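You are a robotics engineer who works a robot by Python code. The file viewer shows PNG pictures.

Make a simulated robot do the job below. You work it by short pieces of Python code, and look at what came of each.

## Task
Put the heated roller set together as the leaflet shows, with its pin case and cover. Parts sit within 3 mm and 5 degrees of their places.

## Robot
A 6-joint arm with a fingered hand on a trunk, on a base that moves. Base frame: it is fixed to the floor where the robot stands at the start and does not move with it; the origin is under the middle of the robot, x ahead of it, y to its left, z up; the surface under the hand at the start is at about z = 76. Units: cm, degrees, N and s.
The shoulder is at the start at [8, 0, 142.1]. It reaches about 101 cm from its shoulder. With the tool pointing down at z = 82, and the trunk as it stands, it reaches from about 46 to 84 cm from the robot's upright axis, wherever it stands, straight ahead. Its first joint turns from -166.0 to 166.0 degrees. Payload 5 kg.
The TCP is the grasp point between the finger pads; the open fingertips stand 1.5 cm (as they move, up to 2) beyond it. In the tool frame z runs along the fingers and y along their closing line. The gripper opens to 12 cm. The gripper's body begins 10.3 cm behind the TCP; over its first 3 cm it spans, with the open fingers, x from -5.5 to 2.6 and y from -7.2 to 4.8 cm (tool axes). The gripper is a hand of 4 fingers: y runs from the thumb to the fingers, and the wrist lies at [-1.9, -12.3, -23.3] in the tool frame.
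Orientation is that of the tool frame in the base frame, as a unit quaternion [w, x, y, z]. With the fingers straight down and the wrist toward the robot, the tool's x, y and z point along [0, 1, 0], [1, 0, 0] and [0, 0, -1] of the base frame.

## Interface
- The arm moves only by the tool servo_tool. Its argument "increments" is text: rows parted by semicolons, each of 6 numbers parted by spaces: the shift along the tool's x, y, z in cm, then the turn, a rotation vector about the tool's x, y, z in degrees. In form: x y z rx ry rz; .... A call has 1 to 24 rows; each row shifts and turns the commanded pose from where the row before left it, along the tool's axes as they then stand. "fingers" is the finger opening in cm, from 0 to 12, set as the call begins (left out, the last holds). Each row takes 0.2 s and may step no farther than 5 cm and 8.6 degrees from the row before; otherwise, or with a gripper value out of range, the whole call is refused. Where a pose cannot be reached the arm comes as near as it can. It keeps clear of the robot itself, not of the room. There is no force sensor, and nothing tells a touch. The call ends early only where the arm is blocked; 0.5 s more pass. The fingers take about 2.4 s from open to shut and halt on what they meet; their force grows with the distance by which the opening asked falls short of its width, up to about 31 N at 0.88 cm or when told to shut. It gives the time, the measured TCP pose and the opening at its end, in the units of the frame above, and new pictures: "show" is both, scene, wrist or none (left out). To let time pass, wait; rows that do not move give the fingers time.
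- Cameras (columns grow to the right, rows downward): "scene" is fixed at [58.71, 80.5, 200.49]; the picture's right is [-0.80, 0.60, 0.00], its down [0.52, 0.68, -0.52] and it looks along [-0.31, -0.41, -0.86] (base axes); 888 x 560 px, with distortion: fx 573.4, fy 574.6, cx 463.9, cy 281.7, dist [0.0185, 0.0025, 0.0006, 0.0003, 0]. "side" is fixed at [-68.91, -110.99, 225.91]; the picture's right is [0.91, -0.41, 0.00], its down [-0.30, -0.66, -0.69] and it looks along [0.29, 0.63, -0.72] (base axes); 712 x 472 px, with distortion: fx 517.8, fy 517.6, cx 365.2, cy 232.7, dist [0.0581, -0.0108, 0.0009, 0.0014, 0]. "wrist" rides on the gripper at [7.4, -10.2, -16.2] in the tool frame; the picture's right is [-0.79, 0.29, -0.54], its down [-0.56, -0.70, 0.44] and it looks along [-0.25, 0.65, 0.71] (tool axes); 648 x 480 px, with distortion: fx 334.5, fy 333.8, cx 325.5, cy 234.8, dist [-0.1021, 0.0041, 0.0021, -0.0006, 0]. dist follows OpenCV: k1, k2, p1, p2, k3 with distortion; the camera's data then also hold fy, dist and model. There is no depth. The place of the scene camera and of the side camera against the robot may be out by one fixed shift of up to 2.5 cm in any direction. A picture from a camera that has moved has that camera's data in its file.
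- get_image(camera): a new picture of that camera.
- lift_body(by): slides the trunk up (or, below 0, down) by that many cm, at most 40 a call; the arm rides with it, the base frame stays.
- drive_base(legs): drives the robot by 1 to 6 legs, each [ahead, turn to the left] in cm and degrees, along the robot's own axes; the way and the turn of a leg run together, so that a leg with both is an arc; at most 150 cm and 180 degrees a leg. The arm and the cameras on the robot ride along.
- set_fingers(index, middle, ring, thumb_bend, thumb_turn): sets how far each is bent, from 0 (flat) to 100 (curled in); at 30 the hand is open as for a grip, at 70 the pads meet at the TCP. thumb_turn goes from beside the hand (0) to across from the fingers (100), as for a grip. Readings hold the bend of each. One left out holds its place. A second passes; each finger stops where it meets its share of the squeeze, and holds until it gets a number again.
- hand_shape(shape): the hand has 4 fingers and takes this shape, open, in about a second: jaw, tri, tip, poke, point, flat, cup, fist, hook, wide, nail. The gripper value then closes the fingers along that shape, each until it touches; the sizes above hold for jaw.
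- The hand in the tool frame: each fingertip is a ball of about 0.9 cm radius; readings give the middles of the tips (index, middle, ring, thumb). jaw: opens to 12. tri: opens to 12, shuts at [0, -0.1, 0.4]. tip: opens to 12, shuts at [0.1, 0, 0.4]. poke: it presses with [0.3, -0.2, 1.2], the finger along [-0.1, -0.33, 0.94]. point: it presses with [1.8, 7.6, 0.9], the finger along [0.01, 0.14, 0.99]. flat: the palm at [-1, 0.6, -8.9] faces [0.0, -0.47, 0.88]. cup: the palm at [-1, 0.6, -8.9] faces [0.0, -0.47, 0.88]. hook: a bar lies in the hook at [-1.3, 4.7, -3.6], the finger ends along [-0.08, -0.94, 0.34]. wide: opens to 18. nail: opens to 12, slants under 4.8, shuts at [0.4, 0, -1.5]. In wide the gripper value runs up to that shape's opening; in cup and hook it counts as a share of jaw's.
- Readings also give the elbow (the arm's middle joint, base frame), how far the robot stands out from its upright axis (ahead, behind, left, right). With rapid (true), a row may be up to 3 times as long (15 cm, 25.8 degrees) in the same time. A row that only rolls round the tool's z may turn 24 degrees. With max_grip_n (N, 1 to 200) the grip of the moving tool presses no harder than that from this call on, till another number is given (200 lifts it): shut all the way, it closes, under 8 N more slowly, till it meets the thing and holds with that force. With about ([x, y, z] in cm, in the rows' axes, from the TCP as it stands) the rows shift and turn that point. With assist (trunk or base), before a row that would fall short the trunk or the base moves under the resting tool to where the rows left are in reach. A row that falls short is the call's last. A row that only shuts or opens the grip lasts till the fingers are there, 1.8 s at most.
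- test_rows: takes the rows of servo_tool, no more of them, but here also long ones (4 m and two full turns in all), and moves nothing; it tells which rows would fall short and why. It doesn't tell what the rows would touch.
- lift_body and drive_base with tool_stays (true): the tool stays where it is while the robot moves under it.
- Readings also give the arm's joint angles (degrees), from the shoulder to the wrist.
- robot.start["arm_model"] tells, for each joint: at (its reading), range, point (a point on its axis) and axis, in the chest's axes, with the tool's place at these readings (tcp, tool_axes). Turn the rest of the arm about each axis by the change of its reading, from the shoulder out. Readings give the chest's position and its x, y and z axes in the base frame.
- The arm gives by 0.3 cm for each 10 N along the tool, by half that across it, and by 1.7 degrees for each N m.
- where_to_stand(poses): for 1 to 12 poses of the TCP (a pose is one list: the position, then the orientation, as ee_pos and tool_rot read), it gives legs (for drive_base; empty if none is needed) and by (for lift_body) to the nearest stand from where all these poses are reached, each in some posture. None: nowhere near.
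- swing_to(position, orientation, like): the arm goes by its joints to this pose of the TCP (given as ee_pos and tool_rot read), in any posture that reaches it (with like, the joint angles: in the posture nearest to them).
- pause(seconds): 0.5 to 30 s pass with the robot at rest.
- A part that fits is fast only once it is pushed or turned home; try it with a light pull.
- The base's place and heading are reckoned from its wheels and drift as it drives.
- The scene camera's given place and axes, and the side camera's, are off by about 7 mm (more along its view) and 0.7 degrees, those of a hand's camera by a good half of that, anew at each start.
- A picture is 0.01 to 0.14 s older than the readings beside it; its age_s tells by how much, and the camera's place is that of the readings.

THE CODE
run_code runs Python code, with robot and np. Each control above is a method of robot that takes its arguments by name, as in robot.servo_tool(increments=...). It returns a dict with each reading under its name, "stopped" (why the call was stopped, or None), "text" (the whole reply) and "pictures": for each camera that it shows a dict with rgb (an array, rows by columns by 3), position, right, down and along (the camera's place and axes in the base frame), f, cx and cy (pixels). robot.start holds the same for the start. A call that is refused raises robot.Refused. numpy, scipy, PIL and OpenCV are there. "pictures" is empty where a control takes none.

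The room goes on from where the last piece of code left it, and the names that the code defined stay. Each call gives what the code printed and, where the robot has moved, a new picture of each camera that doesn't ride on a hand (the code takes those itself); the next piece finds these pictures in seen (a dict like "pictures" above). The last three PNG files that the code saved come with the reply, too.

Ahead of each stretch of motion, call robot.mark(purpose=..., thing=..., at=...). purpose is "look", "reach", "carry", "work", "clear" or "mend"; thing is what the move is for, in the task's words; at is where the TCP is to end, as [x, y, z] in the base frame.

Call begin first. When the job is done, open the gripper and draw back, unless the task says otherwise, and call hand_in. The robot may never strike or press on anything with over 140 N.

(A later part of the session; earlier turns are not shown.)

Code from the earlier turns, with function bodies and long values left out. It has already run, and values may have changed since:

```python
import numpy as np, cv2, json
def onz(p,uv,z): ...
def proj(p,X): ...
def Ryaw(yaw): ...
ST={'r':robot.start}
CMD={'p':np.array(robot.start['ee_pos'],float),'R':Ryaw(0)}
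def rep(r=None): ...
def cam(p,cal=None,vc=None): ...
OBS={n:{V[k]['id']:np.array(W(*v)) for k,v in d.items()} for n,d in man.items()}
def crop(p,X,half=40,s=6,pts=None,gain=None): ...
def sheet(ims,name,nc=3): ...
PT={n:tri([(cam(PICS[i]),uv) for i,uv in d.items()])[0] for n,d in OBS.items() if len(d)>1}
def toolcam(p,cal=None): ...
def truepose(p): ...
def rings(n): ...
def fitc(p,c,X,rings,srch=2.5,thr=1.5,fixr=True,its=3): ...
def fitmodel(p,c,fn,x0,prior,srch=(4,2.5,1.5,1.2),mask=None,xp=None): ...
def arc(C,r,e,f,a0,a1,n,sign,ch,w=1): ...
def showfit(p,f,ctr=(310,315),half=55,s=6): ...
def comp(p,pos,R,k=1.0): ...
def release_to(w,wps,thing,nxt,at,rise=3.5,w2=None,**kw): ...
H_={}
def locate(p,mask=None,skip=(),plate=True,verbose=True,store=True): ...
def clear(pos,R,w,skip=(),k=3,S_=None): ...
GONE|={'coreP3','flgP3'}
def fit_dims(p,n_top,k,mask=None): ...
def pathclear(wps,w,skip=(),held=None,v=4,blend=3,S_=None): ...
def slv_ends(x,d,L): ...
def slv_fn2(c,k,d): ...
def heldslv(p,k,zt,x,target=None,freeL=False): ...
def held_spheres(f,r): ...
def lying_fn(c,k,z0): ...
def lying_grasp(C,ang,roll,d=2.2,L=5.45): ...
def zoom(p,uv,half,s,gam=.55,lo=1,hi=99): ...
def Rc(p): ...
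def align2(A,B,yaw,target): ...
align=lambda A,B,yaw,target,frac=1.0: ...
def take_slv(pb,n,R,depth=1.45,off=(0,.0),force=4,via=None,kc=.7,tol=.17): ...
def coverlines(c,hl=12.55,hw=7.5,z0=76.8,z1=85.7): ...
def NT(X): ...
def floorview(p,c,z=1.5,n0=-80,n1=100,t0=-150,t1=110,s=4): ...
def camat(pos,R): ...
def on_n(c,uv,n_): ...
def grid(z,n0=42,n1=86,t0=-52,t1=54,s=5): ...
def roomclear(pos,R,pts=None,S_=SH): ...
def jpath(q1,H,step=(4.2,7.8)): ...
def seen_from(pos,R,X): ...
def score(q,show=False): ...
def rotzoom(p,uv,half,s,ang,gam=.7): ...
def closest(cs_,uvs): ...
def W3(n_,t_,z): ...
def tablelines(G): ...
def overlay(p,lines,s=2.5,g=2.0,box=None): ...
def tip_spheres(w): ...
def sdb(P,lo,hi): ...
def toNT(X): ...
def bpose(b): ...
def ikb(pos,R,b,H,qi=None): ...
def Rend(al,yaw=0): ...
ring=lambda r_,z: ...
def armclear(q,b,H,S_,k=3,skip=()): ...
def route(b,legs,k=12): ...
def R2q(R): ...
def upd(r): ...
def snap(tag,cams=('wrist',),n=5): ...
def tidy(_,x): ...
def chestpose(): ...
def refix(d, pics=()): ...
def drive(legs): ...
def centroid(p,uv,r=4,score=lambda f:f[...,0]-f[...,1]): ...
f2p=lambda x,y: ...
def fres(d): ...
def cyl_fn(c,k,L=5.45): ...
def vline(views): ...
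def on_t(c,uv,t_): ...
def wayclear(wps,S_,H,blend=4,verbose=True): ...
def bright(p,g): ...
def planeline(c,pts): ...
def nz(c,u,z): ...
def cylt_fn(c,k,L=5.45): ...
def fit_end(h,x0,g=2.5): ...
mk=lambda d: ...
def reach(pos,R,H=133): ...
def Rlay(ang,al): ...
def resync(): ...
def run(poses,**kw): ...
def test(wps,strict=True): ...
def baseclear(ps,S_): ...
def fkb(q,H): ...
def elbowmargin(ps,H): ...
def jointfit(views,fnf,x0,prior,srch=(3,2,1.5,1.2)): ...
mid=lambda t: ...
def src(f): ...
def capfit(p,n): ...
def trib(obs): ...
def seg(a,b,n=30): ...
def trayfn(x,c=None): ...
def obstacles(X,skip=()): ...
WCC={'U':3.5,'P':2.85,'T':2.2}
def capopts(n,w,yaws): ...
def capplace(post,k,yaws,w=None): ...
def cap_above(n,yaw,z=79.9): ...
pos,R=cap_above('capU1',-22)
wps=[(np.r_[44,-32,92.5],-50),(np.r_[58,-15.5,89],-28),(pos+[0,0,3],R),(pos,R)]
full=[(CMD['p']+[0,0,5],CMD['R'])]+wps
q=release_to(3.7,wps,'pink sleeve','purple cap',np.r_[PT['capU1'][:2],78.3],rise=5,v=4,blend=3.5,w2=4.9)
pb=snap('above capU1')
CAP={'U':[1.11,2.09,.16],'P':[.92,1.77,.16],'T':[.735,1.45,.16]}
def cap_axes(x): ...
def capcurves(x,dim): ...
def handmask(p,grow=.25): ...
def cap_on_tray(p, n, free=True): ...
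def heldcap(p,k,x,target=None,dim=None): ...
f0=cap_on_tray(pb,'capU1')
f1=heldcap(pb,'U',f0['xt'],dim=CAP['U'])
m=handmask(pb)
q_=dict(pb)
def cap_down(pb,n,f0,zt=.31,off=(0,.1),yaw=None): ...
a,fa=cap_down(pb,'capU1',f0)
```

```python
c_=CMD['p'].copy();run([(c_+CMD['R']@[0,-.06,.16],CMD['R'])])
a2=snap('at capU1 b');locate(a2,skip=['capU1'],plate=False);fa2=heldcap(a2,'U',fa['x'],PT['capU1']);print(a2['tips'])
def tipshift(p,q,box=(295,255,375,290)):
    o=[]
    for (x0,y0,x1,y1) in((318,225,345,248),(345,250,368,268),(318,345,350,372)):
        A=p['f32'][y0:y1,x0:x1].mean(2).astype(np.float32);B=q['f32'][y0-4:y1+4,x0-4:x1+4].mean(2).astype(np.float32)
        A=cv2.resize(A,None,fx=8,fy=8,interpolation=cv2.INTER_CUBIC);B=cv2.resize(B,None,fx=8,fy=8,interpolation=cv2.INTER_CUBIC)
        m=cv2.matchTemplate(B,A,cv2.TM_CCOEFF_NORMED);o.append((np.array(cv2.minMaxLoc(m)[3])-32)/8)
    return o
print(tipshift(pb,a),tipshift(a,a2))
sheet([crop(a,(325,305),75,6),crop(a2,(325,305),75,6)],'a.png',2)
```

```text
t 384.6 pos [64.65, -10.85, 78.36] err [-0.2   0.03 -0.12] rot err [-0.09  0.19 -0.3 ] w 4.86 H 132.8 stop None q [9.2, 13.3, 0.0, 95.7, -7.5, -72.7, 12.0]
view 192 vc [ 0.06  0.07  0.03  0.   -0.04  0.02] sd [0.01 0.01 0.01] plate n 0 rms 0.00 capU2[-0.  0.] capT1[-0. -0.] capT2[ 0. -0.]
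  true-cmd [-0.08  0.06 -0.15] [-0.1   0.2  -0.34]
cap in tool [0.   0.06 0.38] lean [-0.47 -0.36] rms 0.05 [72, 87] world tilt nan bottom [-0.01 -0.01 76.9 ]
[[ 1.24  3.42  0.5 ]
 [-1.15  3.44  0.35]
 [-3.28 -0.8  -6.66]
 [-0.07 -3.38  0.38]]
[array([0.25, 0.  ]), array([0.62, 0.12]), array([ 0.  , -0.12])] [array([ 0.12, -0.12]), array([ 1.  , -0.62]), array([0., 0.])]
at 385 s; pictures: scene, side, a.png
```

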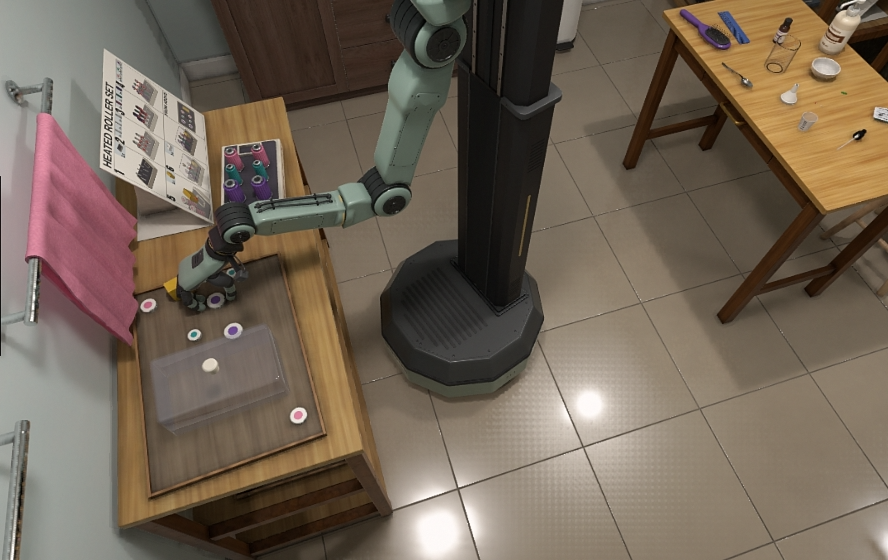

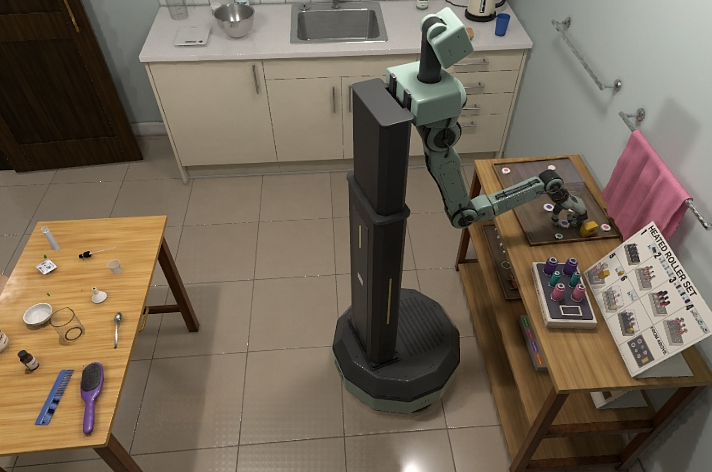

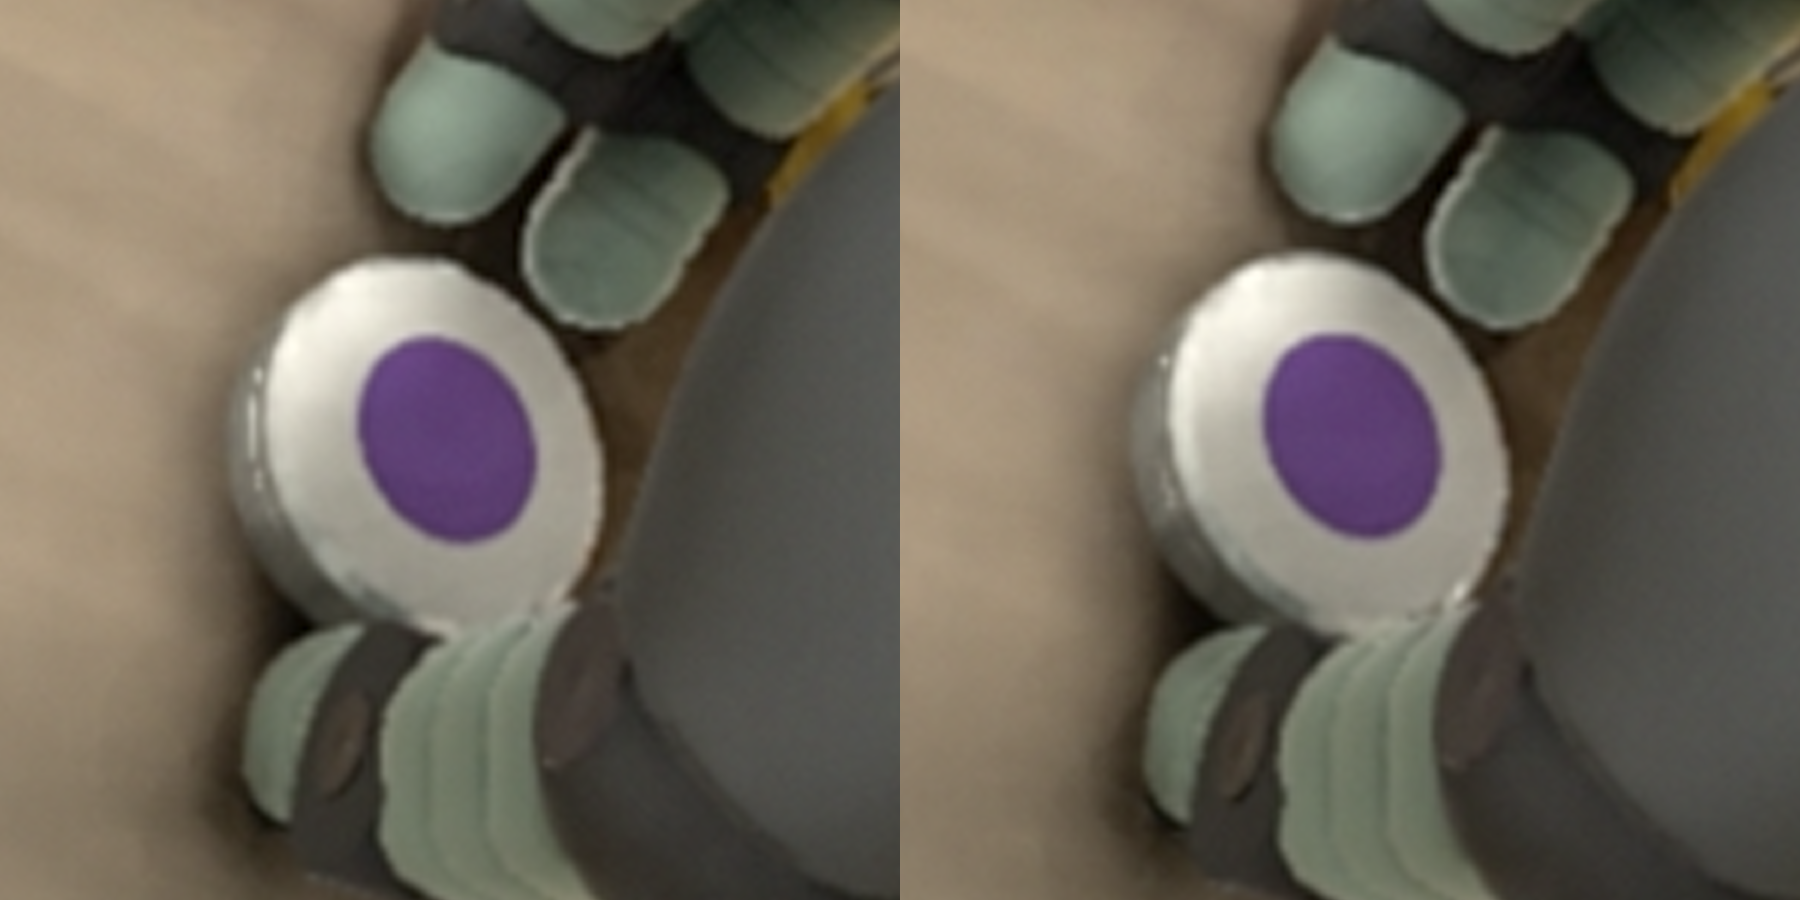

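```python
c_=CMD['p'].copy();run([(c_+[0,0,.17],CMD['R']),(c_+[0,0,.17],CMD['R']),(c_+[0,0,.17],CMD['R'])],fingers=WCC['U'],max_grip_n=4);GONE.add('capU1')
h=snap('held capU1');locate(h,plate=False);fh=heldcap(h,'U',fa2['x'],PT['capU1']);print(h['tips'])
sheet([showfit(a2,fa2,(325,305),75,6),showfit(h,fh,(325,305),75,6)],'a.png',2)
```

```text
t 385.7 pos [64.75, -10.85, 78.44] err [-0.1   0.03 -0.21] rot err [-0.13  0.44 -0.46] w 3.96 H 132.79 stop None q [9.3, 13.3, 0.0, 95.8, -7.4, -72.9, 12.0]
view 193 vc [ 0.04  0.17 -0.04  0.02 -0.02 -0.03] sd [0.01 0.01 0.01] plate n 0 rms 0.00 capU2[ 0. -0.] capT1[-0.  0.] capT2[-0. -0.]
  true-cmd [-0.11  0.07 -0.34] [-0.06  0.41 -0.31]
cap in tool [0.01 0.07 0.34] lean [-0.38 -0.32] rms 0.05 [72, 74] world tilt nan bottom [-0.03  0.01 76.92]
[[ 1.15  2.69  0.52]
 [-1.09  2.83  0.43]
 [-3.27 -0.83 -7.09]
 [ 0.01 -2.83  0.38]]
at 386 s; pictures: scene, side, a.png
```

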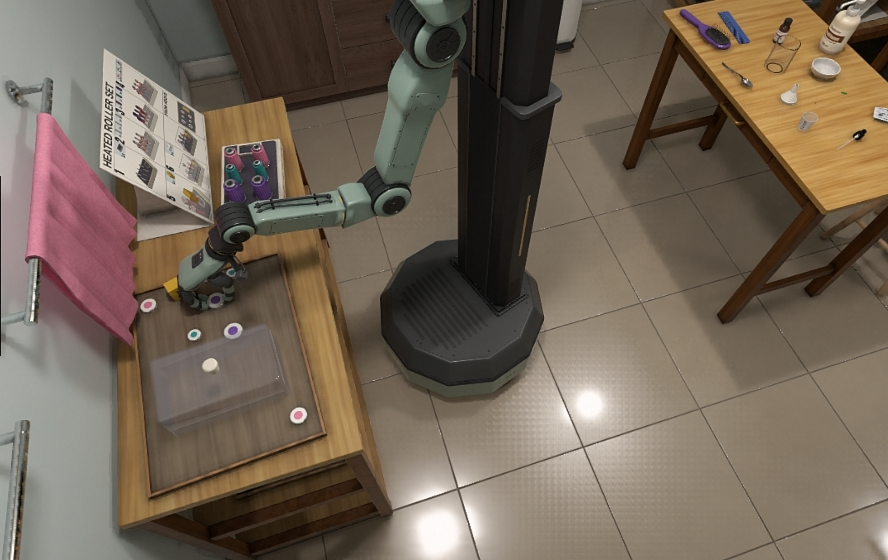

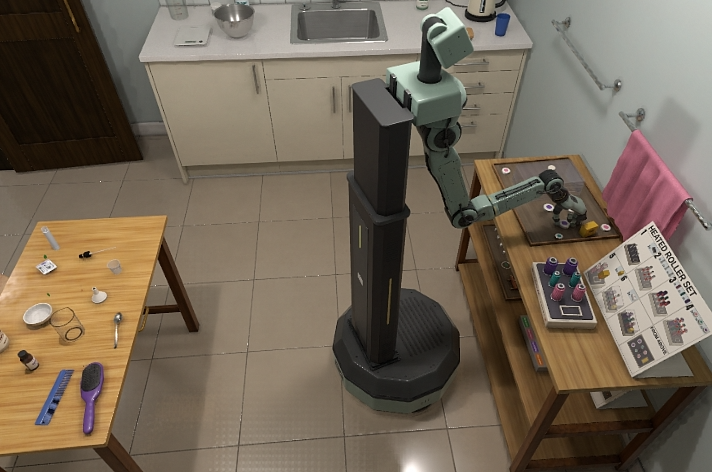

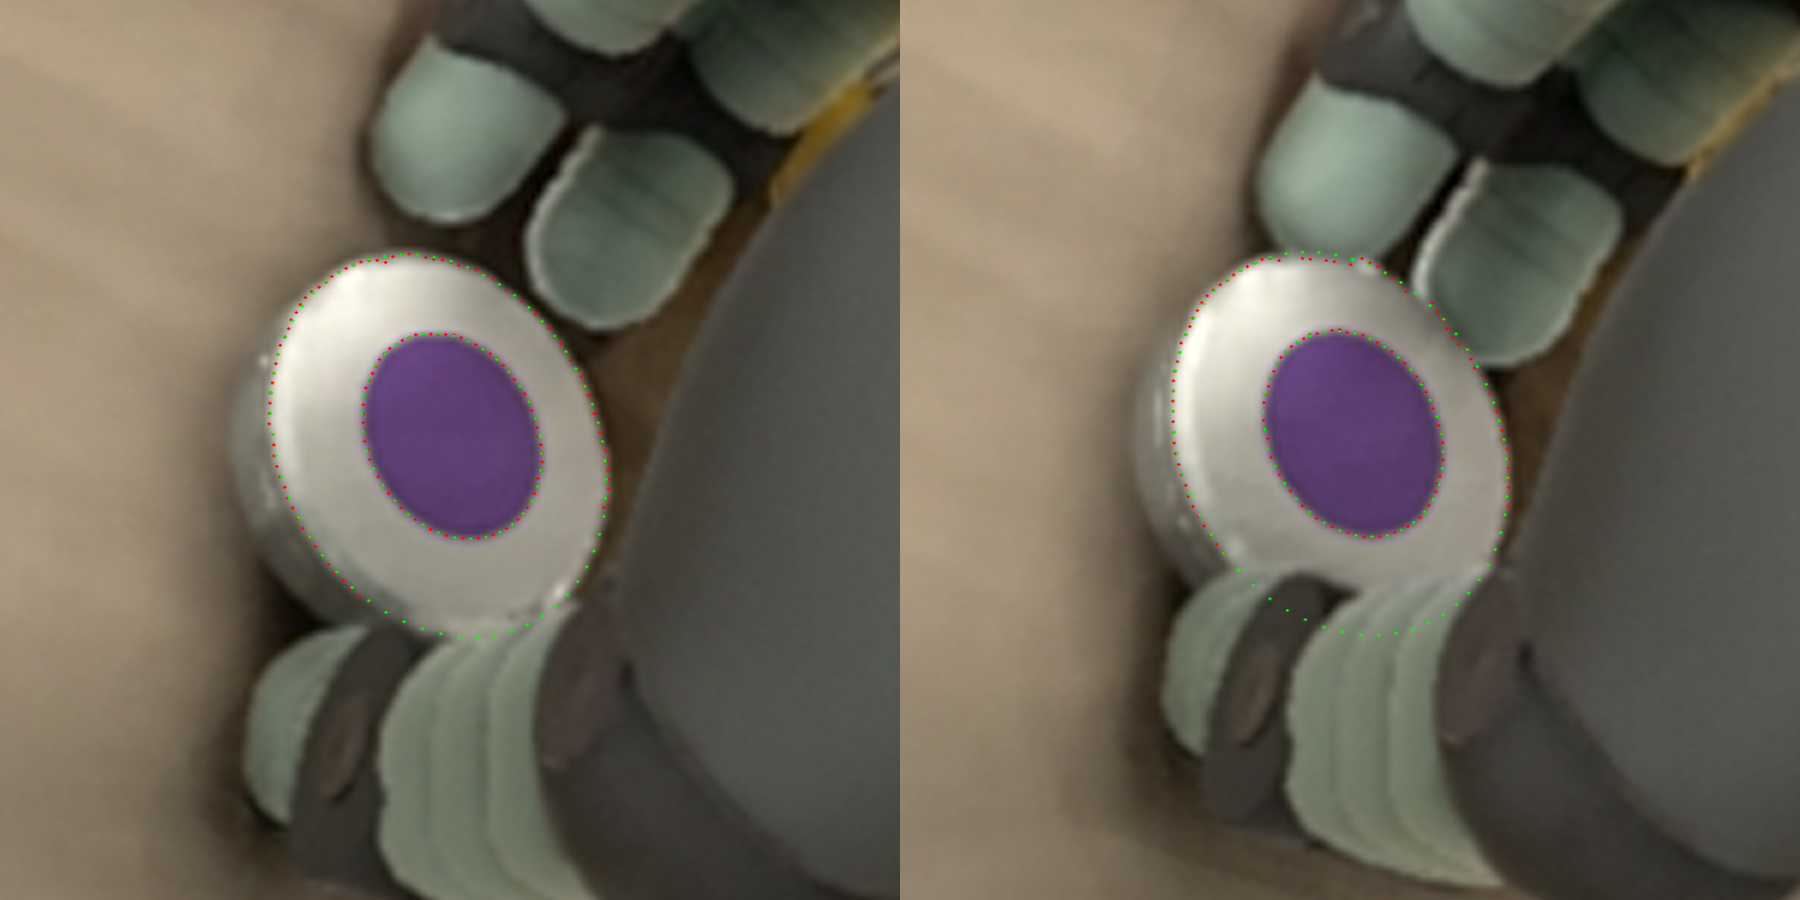

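```python
robot.mark(purpose='carry',thing='purple cap',at=tidy(0,np.r_[PT['postU2'][:2],87.9]))
c_=CMD['p'].copy();run([(c_+[0,0,z],CMD['R']) for z in(.3,.9,1.6,2.0)])
l=snap('lifted capU1');locate(l,plate=False);fl=heldcap(l,'U',fh['x'],PT['capU1']);print(l['tips'])
sheet([showfit(h,fh,(325,305),75,6),showfit(l,fl,(325,305),75,6)],'a.png',2)
```

```text
t 387.0 pos [64.74, -10.88, 80.17] err [-0.11 -0.   -0.48] rot err [ 0.03  0.41 -0.46] w 3.56 H 132.79 stop None q [9.3, 13.9, 0.0, 98.3, -7.3, -76.0, 11.6]
view 194 vc [ 0.05  0.11  0.02  0.03 -0.01 -0.02] sd [0.01 0.01 0.01] plate n 0 rms 0.00 capU2[ 0. -0.] capT1[-0.  0.] capT2[-0. -0.]
  true-cmd [-0.15  0.07 -0.39] [-0.06  0.4  -0.35]
cap in tool [ 0.27 -0.45 -0.43] lean [ -3.54 -12.01] rms 0.20 [21, 12] world tilt 12.4 bottom [-0.68  0.46 79.67]
[[ 1.14  2.59  0.51]
 [-1.08  2.58  0.5 ]
 [-3.25 -0.93 -6.63]
 [-0.01 -2.73  0.26]]
at 387 s; pictures: scene, side, a.png
```

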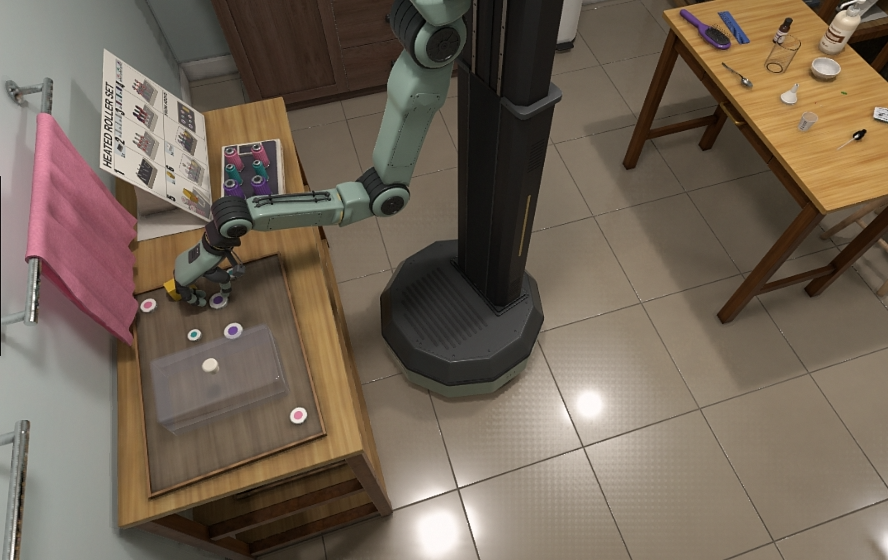

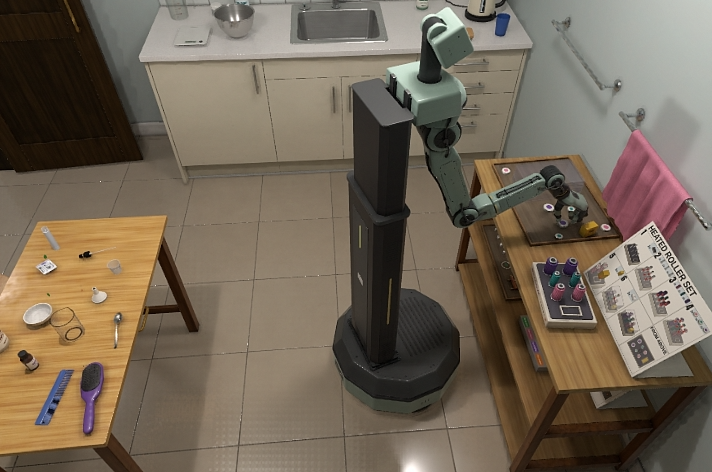

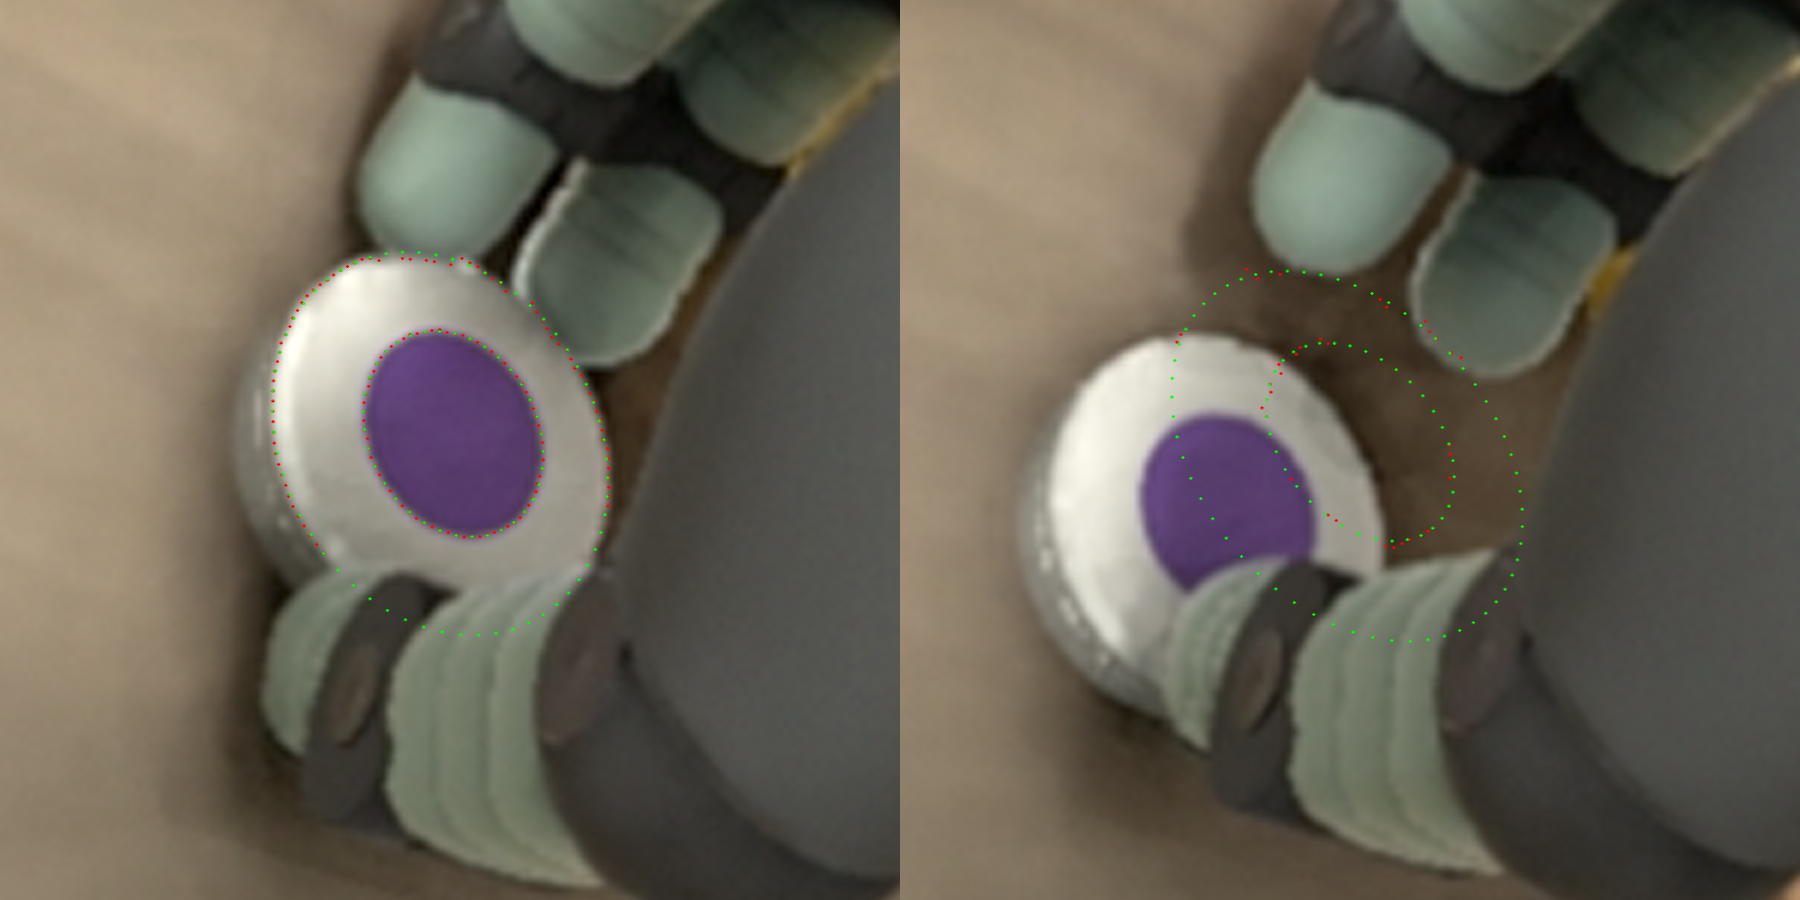

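```python
GONE.discard('capU1');c=cam(l)
PT['capU1']=onz(c,[305,315],77.96)[0];f_=fitc(l,c,PT['capU1'],rings('capU1'),srch=6,its=5);print(f_['X'],f_['rms'],f_['n']);PT['capU1']=f_['X'];OBS['capU1']={}
print(clear(CMD['p']-[0,0,.4],CMD['R'],12,[],3,tip_spheres(12)),clear(CMD['p']-[0,0,.4],CMD['R'],12,[],3))
robot.mark(purpose='mend',thing='purple cap',at=tidy(0,np.r_[PT['capU1'][:2],78]))
r=upd(robot.hand_shape(shape='nail'));rep();print(r['fingertips'])
n1=snap('nail open')
c_=CMD['p'].copy();d=PT['capU1'][:2]-truepose(l)[0][:2];print(d)
run([(c_+np.r_[d*s_,0],CMD['R']) for s_ in(.2,.5,.8,1,1,1,1,1)],fingers=4.8,max_grip_n=200)
n2=snap('nail 4.8');print(n2['tips'],ST['r']['text'])
sheet([crop(n1,(340,290),150,3),crop(n2,(340,290),150,3)],'a.png',2)
```

```text
[ 64.39 -10.4   77.96] 0.08257462843727167 37
[(2.21, 'box'), (3.73, 'capU1'), (5.29, 'capT1')] [(0.89, 'box'), (3.73, 'capU1'), (5.16, 'capT2')]
t 387.9 pos [64.74, -10.88, 80.19] err [-0.11 -0.   -0.46] rot err [ 0.03  0.41 -0.46] w 11.05 H 132.8 stop None q [9.2, 14.0, 0.0, 98.3, -7.3, -76.0, 11.6]
[[0.14, 6.48, 0.4], [-1.24, -0.37, -5.08], [-3.28, -0.97, -6.5], [0.02, -6.71, 0.29]]
[-0.3  0.4]
t 390.0 pos [64.42, -10.48, 80.09] err [-0.13 -0.01 -0.56] rot err [ 0.03  0.41 -0.46] w 4.9 H 132.8 stop None q [8.9, 13.5, 0.0, 98.9, -7.5, -76.2, 11.9]
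[[ 0.24  3.39 -1.42]
 [-1.2  -0.41 -5.38]
 [-3.28 -0.97 -6.5 ]
 [ 0.26 -3.33 -1.59]] time_s: 390.0
ee_pos: [64.39, -11.51, 80.09]
tool_rot: [-0.002, 0.834, 0.552, 0.001]
gripper_width: 4.9
shape: nail
bend: [63.0, 93.0, 95.0, 43.0, 100.0]
fingertips: [[0.24, 3.39, -1.42], [-1.2, -0.41, -5.38], [-3.28, -0.97, -6.5], [0.26, -3.33, -1.59]]
joint angles: [8.9, 13.5, 0.0, 98.9, -7.5, -76.2, 11.9]
elbow: [19.92, -2.7, 94.08]
joints allow a turn about the tool's z of: [100.0, -140.0]
trunk travel left (down, up): [-60.8, 23.2]
robot x, y, heading: [-1.08, 0.03, -1.7]
stands out: [73.8, 29.6, 33.8, 33.8]
chest position: [-1.13, -0.05, 132.8]
chest axes: [[0.9996, -0.027, -0.0001], [0.027, 0.9996, 0.0], [0.0001, 0.0, 1.0]]
at 390 s; pictures: scene, side, a.png
```

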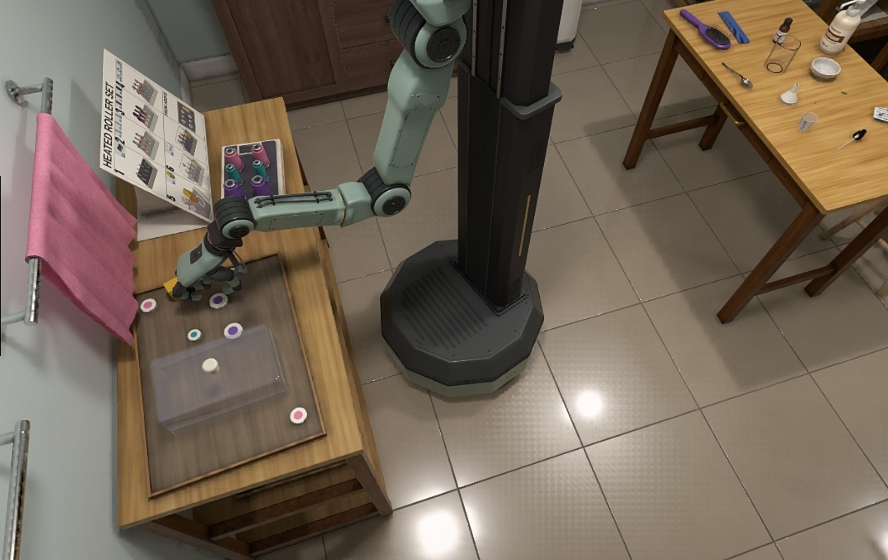

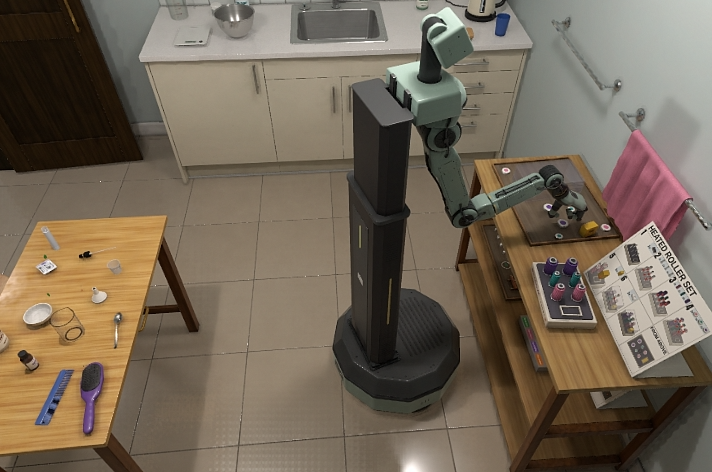

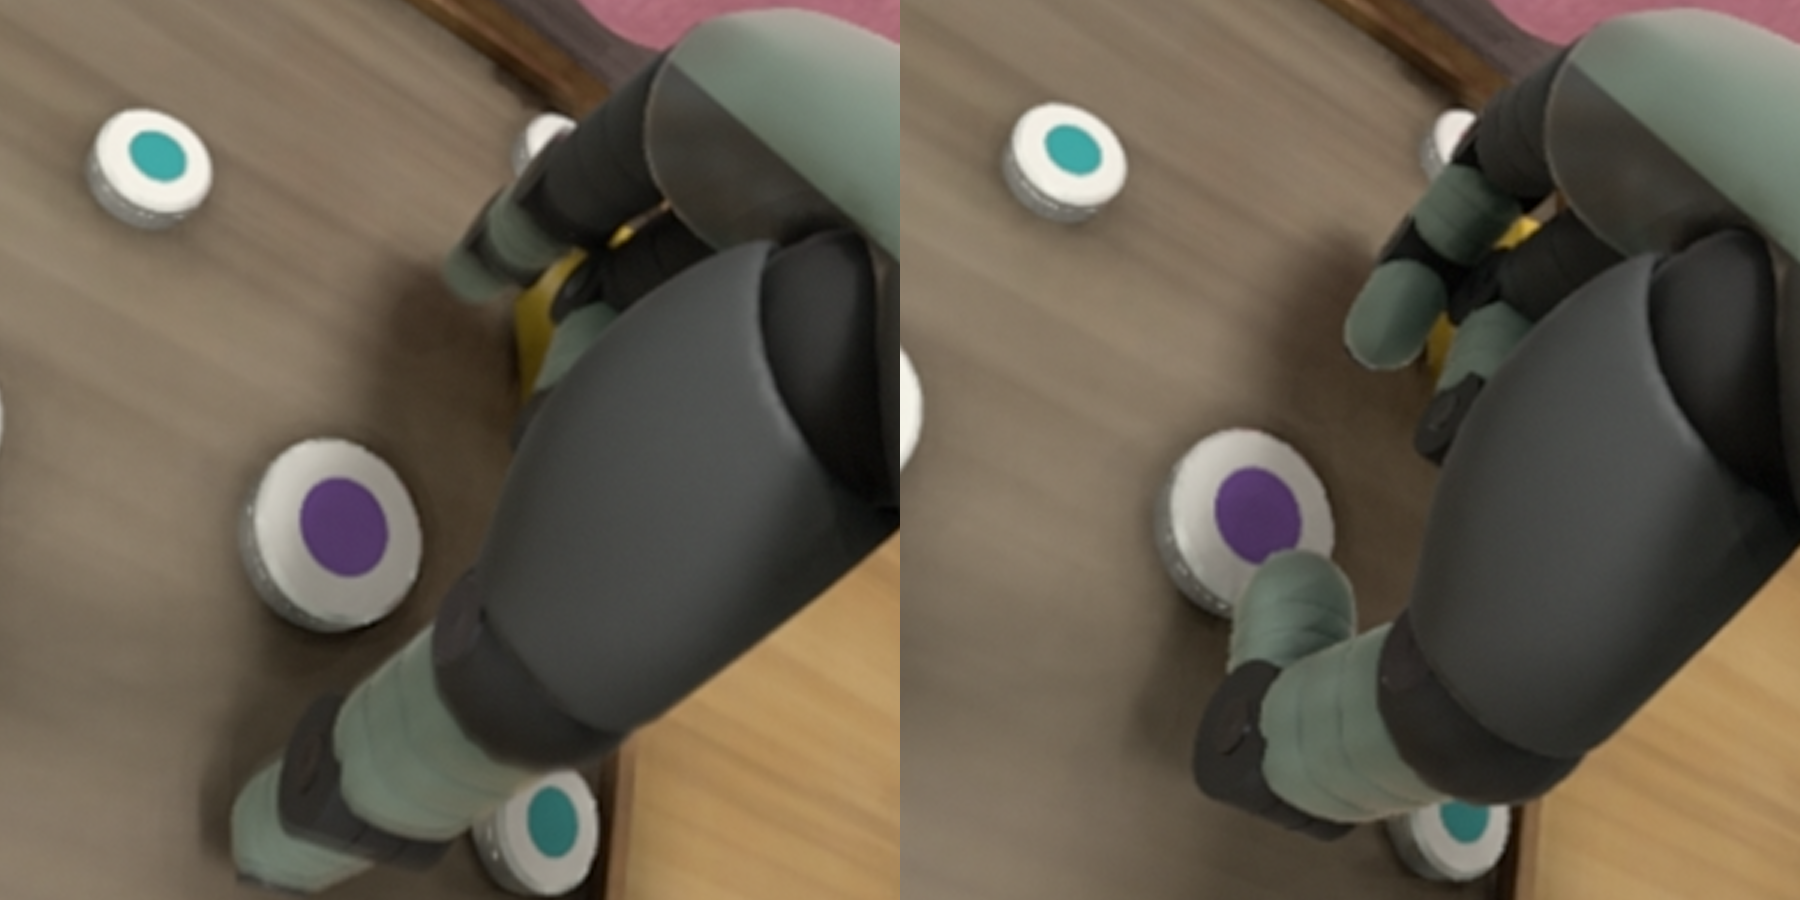

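```python
n3=snap('nail 4.8 b',n=12);c=toolcam(n3)
def ballpts(c,X,r,n=40):
    d=X-c['position'];d/=np.linalg.norm(d);e=np.cross(d,[0,0,1.]);e/=np.linalg.norm(e);g=np.cross(d,e);a=np.linspace(0,6.28,n)
    return proj(c,X+r*(np.outer(np.cos(a),e)+np.outer(np.sin(a),g)))
t=n3['tips']
sheet([crop(n3,proj(c,t[0])[0],35,13,[ballpts(c,t[0],.9)]),crop(n3,proj(c,t[3])[0]+[0,10],35,13,[ballpts(c,t[3],1.)])],'a.png',2)
print(robot.start.keys());print(robot.start.get('text','')[:1500])
```

```text
dict_keys(['stopped', 'text', 'time_s', 'ee_pos', 'tool_rot', 'gripper_width', 'shape', 'bend', 'fingertips', 'joint angles', 'elbow', 'trunk travel left (down, up)', 'robot x, y, heading', 'stands out', 'chest position', 'chest axes', 'pictures', 'arm_model'])
time_s: 0.0
ee_pos: [48.34, -34.81, 101.87]
tool_rot: [0.0, 0.707, 0.707, 0.0]
gripper_width: 11.98
shape: jaw
bend: [30.0, 30.0, 30.0, 30.0, 97.0]
fingertips: [[0.83, 6.71, 0.46], [-1.42, 6.88, 0.61], [-3.6, 6.87, 0.09], [0.02, -6.89, 0.12]]
joint angles: [52.6, 21.0, 0.0, 110.5, 29.7, -104.9, -38.0]
elbow: [19.18, -14.48, 105.4]
trunk travel left (down, up): [-70.0, 14.0]
robot x, y, heading: [0.02, 0.03, 0.0]
stands out: [57.6, 29.6, 33.8, 42.2]
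chest position: [0.05, -0.05, 142.07]
chest axes: [[1.0, 0.0, -0.0001], [0.0, 1.0, 0.0001], [0.0001, -0.0001, 1.0]]
at 390 s; pictures: a.png
```

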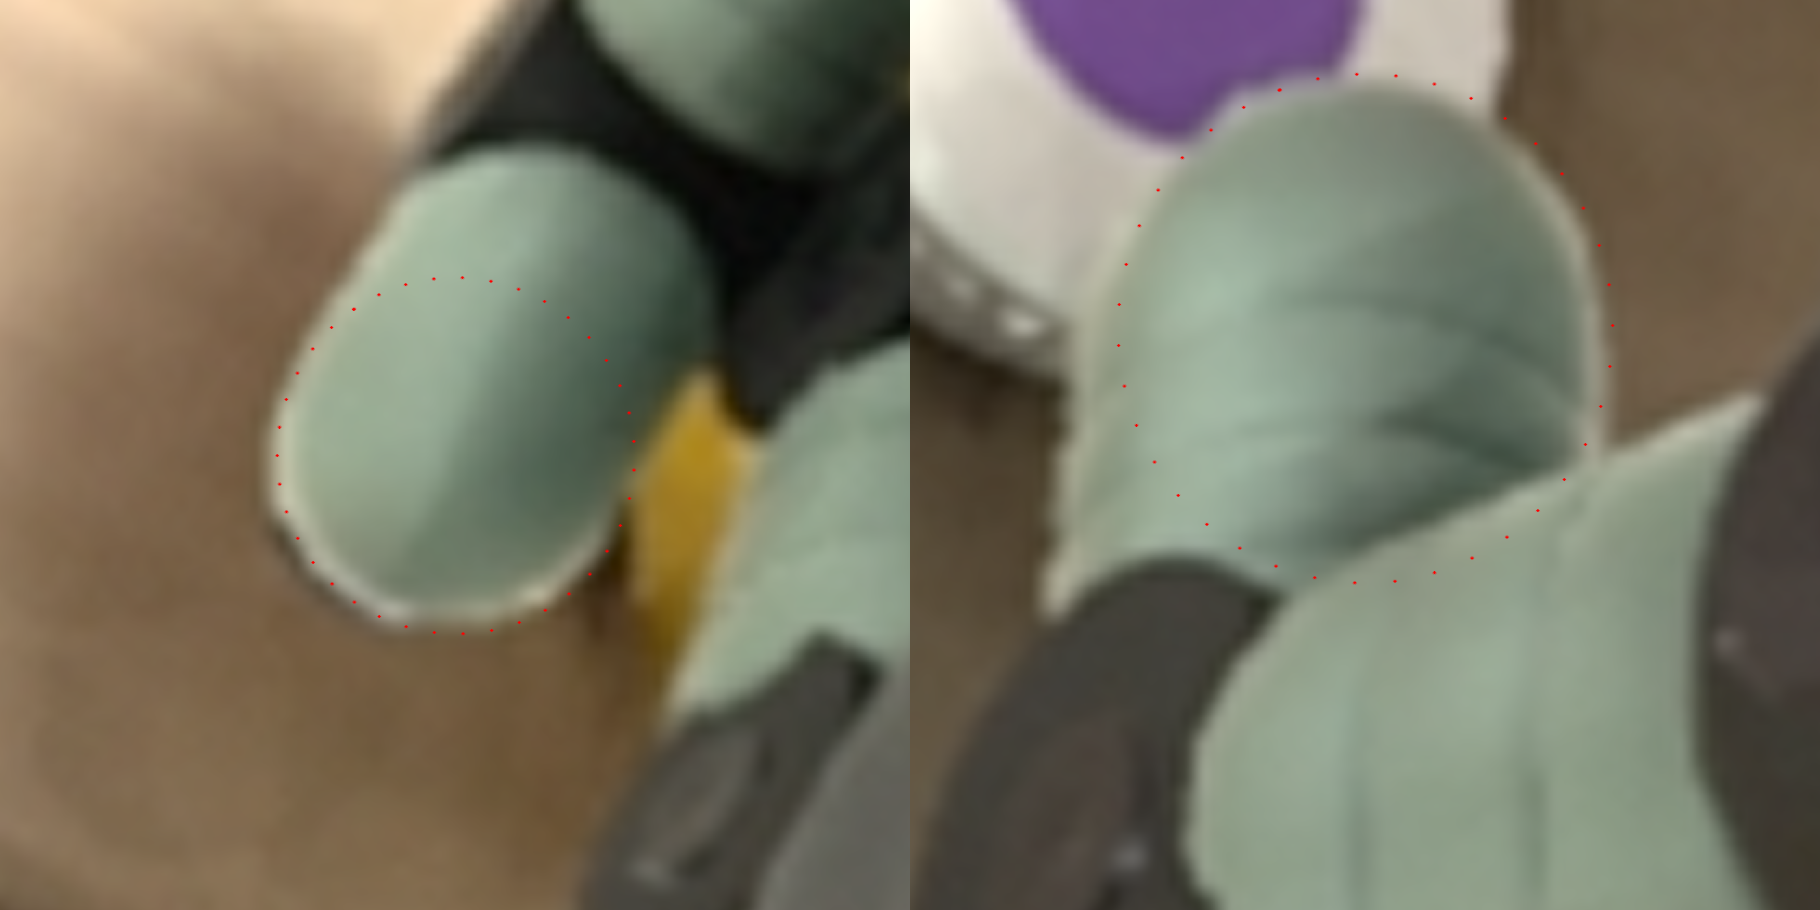

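```python
locate(n2,skip=['capU1'],plate=False)
def handmask(p,grow=.25):
    c=toolcam(p);t=p['tips'];m=np.zeros((480,648),np.uint8)
    def ball(X,r):
        uv=proj(c,X)[0];cv2.circle(m,tuple(int(round(z)) for z in uv),int(round((r+grow)*340/((X-c['position'])@c['along']))),1,-1)
    d=np.array([0,-2.3,-1.0]) if t[3][2]<-.6 else np.array([0,-1.2,-2.5])
    for s_ in np.linspace(0,1,8): ball(t[3]+s_*d,1.0)
    for s_ in np.linspace(0,1,8): ball((t[3]+d)*(1-s_)+s_*np.array([0,-5.0,-6.2]),1.05+.5*s_)
    if t[3][2]<-.6: ball(t[0],.85)
    return m
locate(n1,skip=['capU1'],plate=False,verbose=False);f0=cap_on_tray(n1,'capU1');dimU=f0['dim'].copy()
f0=cap_on_tray(n2,'capU1');f0['dim']=dimU
def cap_down(pb,n,f0,zt,off,R=None,steps=((.5,.12),(.9,.38),(1,.66),(1,.86),(1,.96),(1,1))):
    if R is None: R=Ryaw(np.degrees(np.arctan2(CMD['R'][1,1],CMD['R'][0,1])))
    PT[n]=f0['w'].copy();pos,R2=comp(pb,f0['w']-R@np.r_[off,zt],R)
    d=pos-CMD['p'];run([(CMD['p']+d*[a,a,b],R2) for a,b in steps])
    a=snap('at '+n);locate(a,skip=[n],plate=False);H_['dim']=f0['dim'];H_['pre']=a;u=R.T@[0,0,-1.]
    return a,heldcap(a,n[3],np.r_[off,zt,u[:2]/u[2]],PT[n])
a,fa=cap_down(n2,'capU1',f0,-.45-1.04,(.25,.08));print(a['tips'])
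sheet([showfit(a,fa,(335,295),75,6),crop(a,(335,295),150,3)],'a.png',2)
```

```text
view 196 vc [ 0.14  0.11 -0.    0.01  0.01 -0.03] sd [0.02 0.01 0.03] plate n 0 rms 0.00 capU2[-0. -0.] capT2[-0.  0.]
  true-cmd [-0.13  0.   -0.43] [-0.04  0.37 -0.28]
capU1 moved [-0.01 -0.01] dims [1.12 2.1  0.16] rms 0.05 [72, 118] in tool [ 0.24 -0.44  2.32 -0.    0.  ]
capU1 moved [-0.01 -0.  ] dims [1.12 2.09 0.15] rms 0.05 [55, 86] in tool [ 0.04 -0.06  2.26 -0.    0.  ]
t 391.5 pos [64.14, -10.57, 76.52] err [-0.21  0.03 -0.38] rot err [ 0.21  0.41 -0.17] w 4.9 H 132.8 stop None q [9.2, 12.0, 0.0, 94.6, -7.3, -70.4, 11.9]
view 198 vc [ 0.04  0.05  0.01  0.    0.   -0.03] sd [0.02 0.01 0.03] plate n 0 rms 0.00 capU2[-0. -0.] capT2[0. 0.]
  true-cmd [-0.16  0.06 -0.35] [ 0.15  0.44 -0.08]
cap in tool [ 0.21  0.15 -1.39] lean [0.04 0.22] rms 0.04 [72, 82] world tilt 0.4 bottom [ 0.01 -0.01 76.9 ]
[[ 0.24  3.39 -1.42]
 [-1.2  -0.41 -5.38]
 [-3.28 -0.97 -6.5 ]
 [ 0.2  -3.37 -1.56]]
at 392 s; pictures: scene, side, a.png
```

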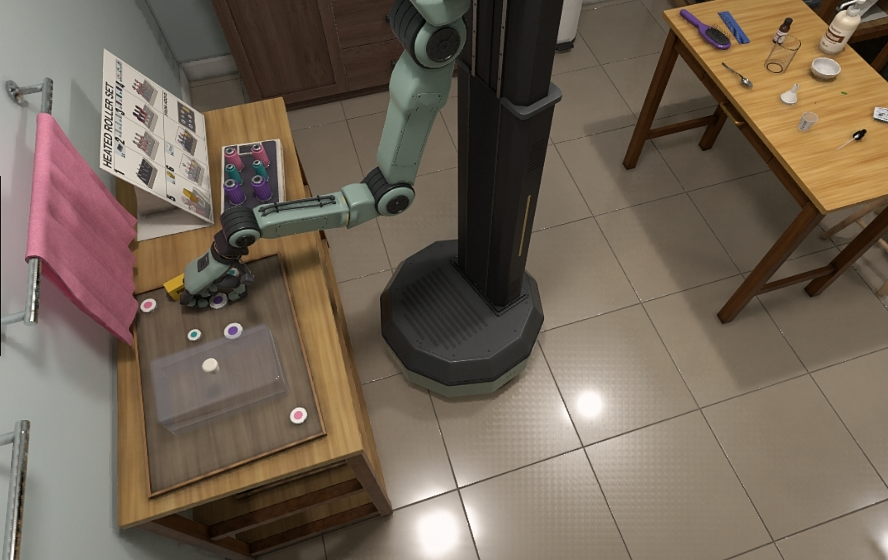

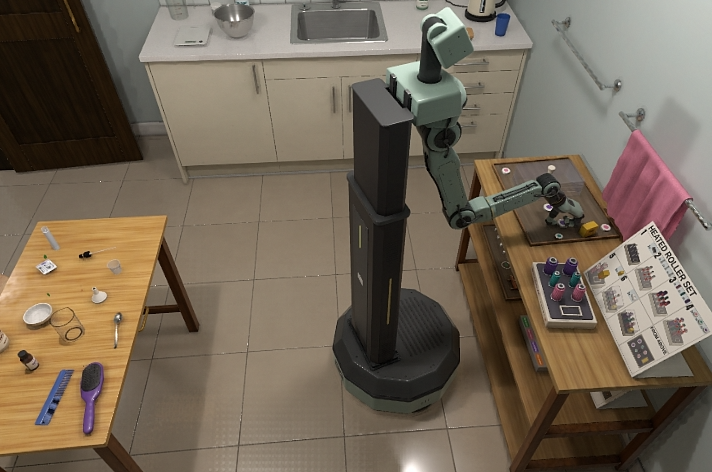

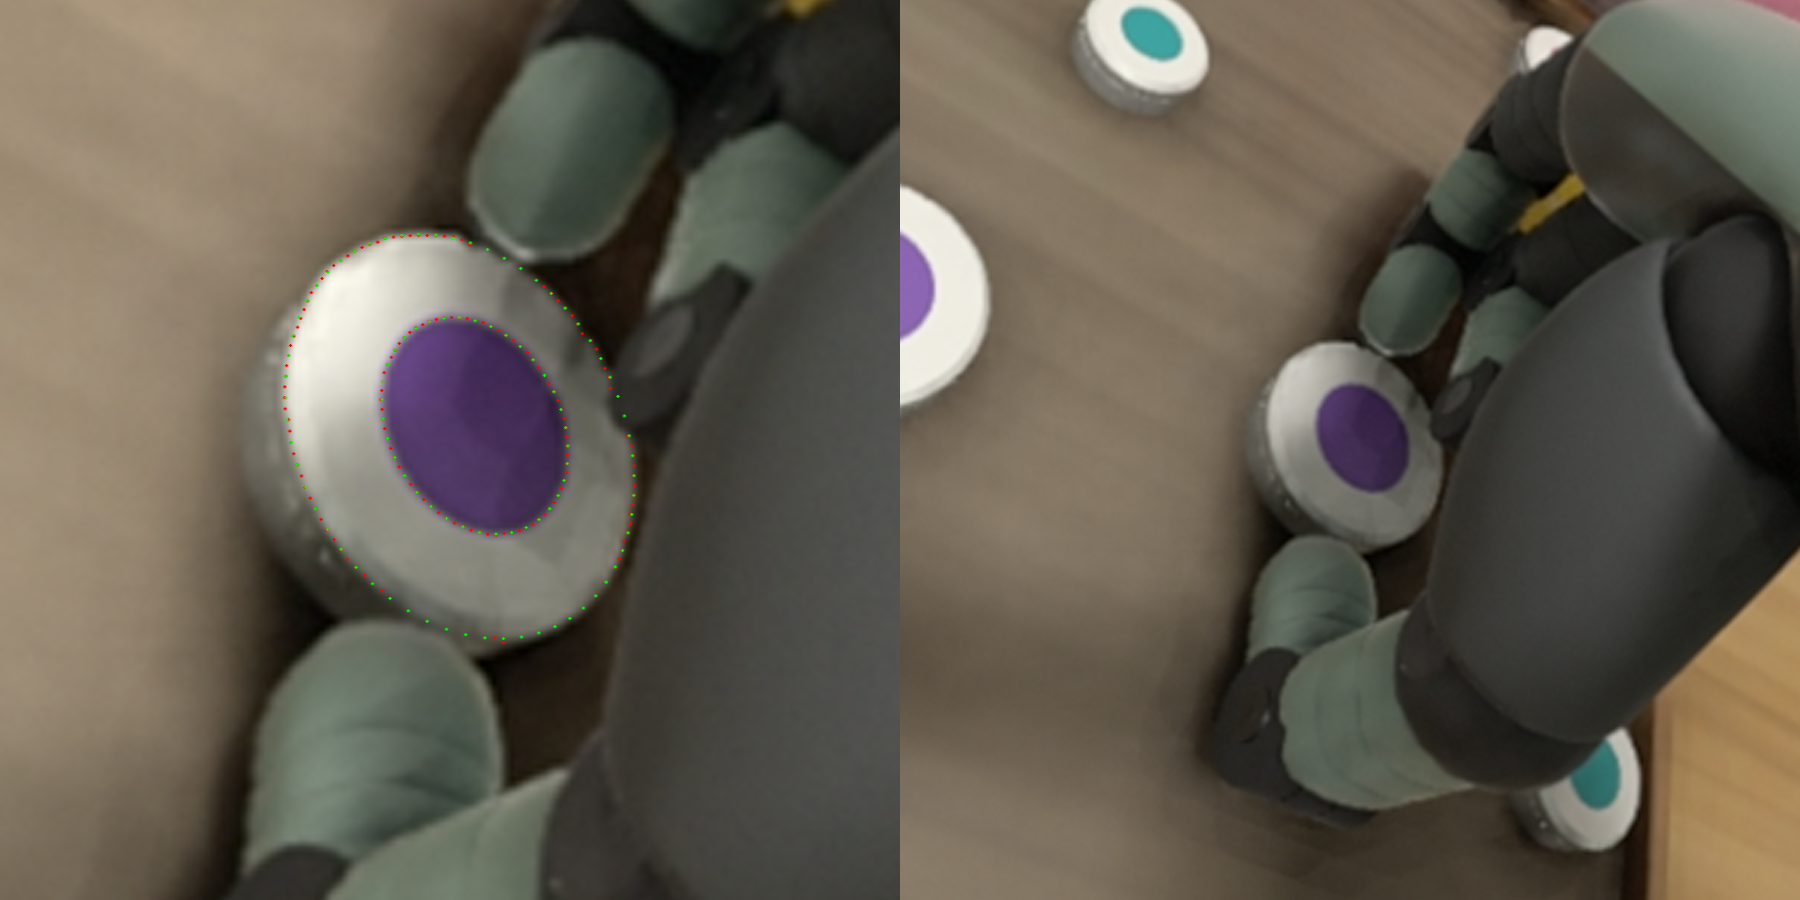

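```python
def tipshift(p,q,boxes):
    o=[]
    for (x0,y0,x1,y1) in boxes:
        A=p['f32'][y0:y1,x0:x1].mean(2).astype(np.float32);B=q['f32'][y0-4:y1+4,x0-4:x1+4].mean(2).astype(np.float32)
        A=cv2.resize(np.log(A+3),None,fx=8,fy=8,interpolation=cv2.INTER_CUBIC);B=cv2.resize(np.log(B+3),None,fx=8,fy=8,interpolation=cv2.INTER_CUBIC)
        hp=lambda I:I-cv2.GaussianBlur(I,(0,0),16)
        m=cv2.matchTemplate(hp(B),hp(A),cv2.TM_CCOEFF_NORMED);o.append((np.array(cv2.minMaxLoc(m)[3])-32)/8)
    return o
print(tipshift(n3,a,[(350,218,375,240),(312,345,338,375),(300,362,330,390)]))
sheet([crop(n3,(355,245),30,12),crop(a,(355,245),30,12),crop(n3,(320,345),30,12),crop(a,(320,345),30,12)],'a.png',2)
```

```text
[array([0., 0.]), array([1.25, 0.75]), array([1.38, 1.  ])]
at 392 s; pictures: a.png
```

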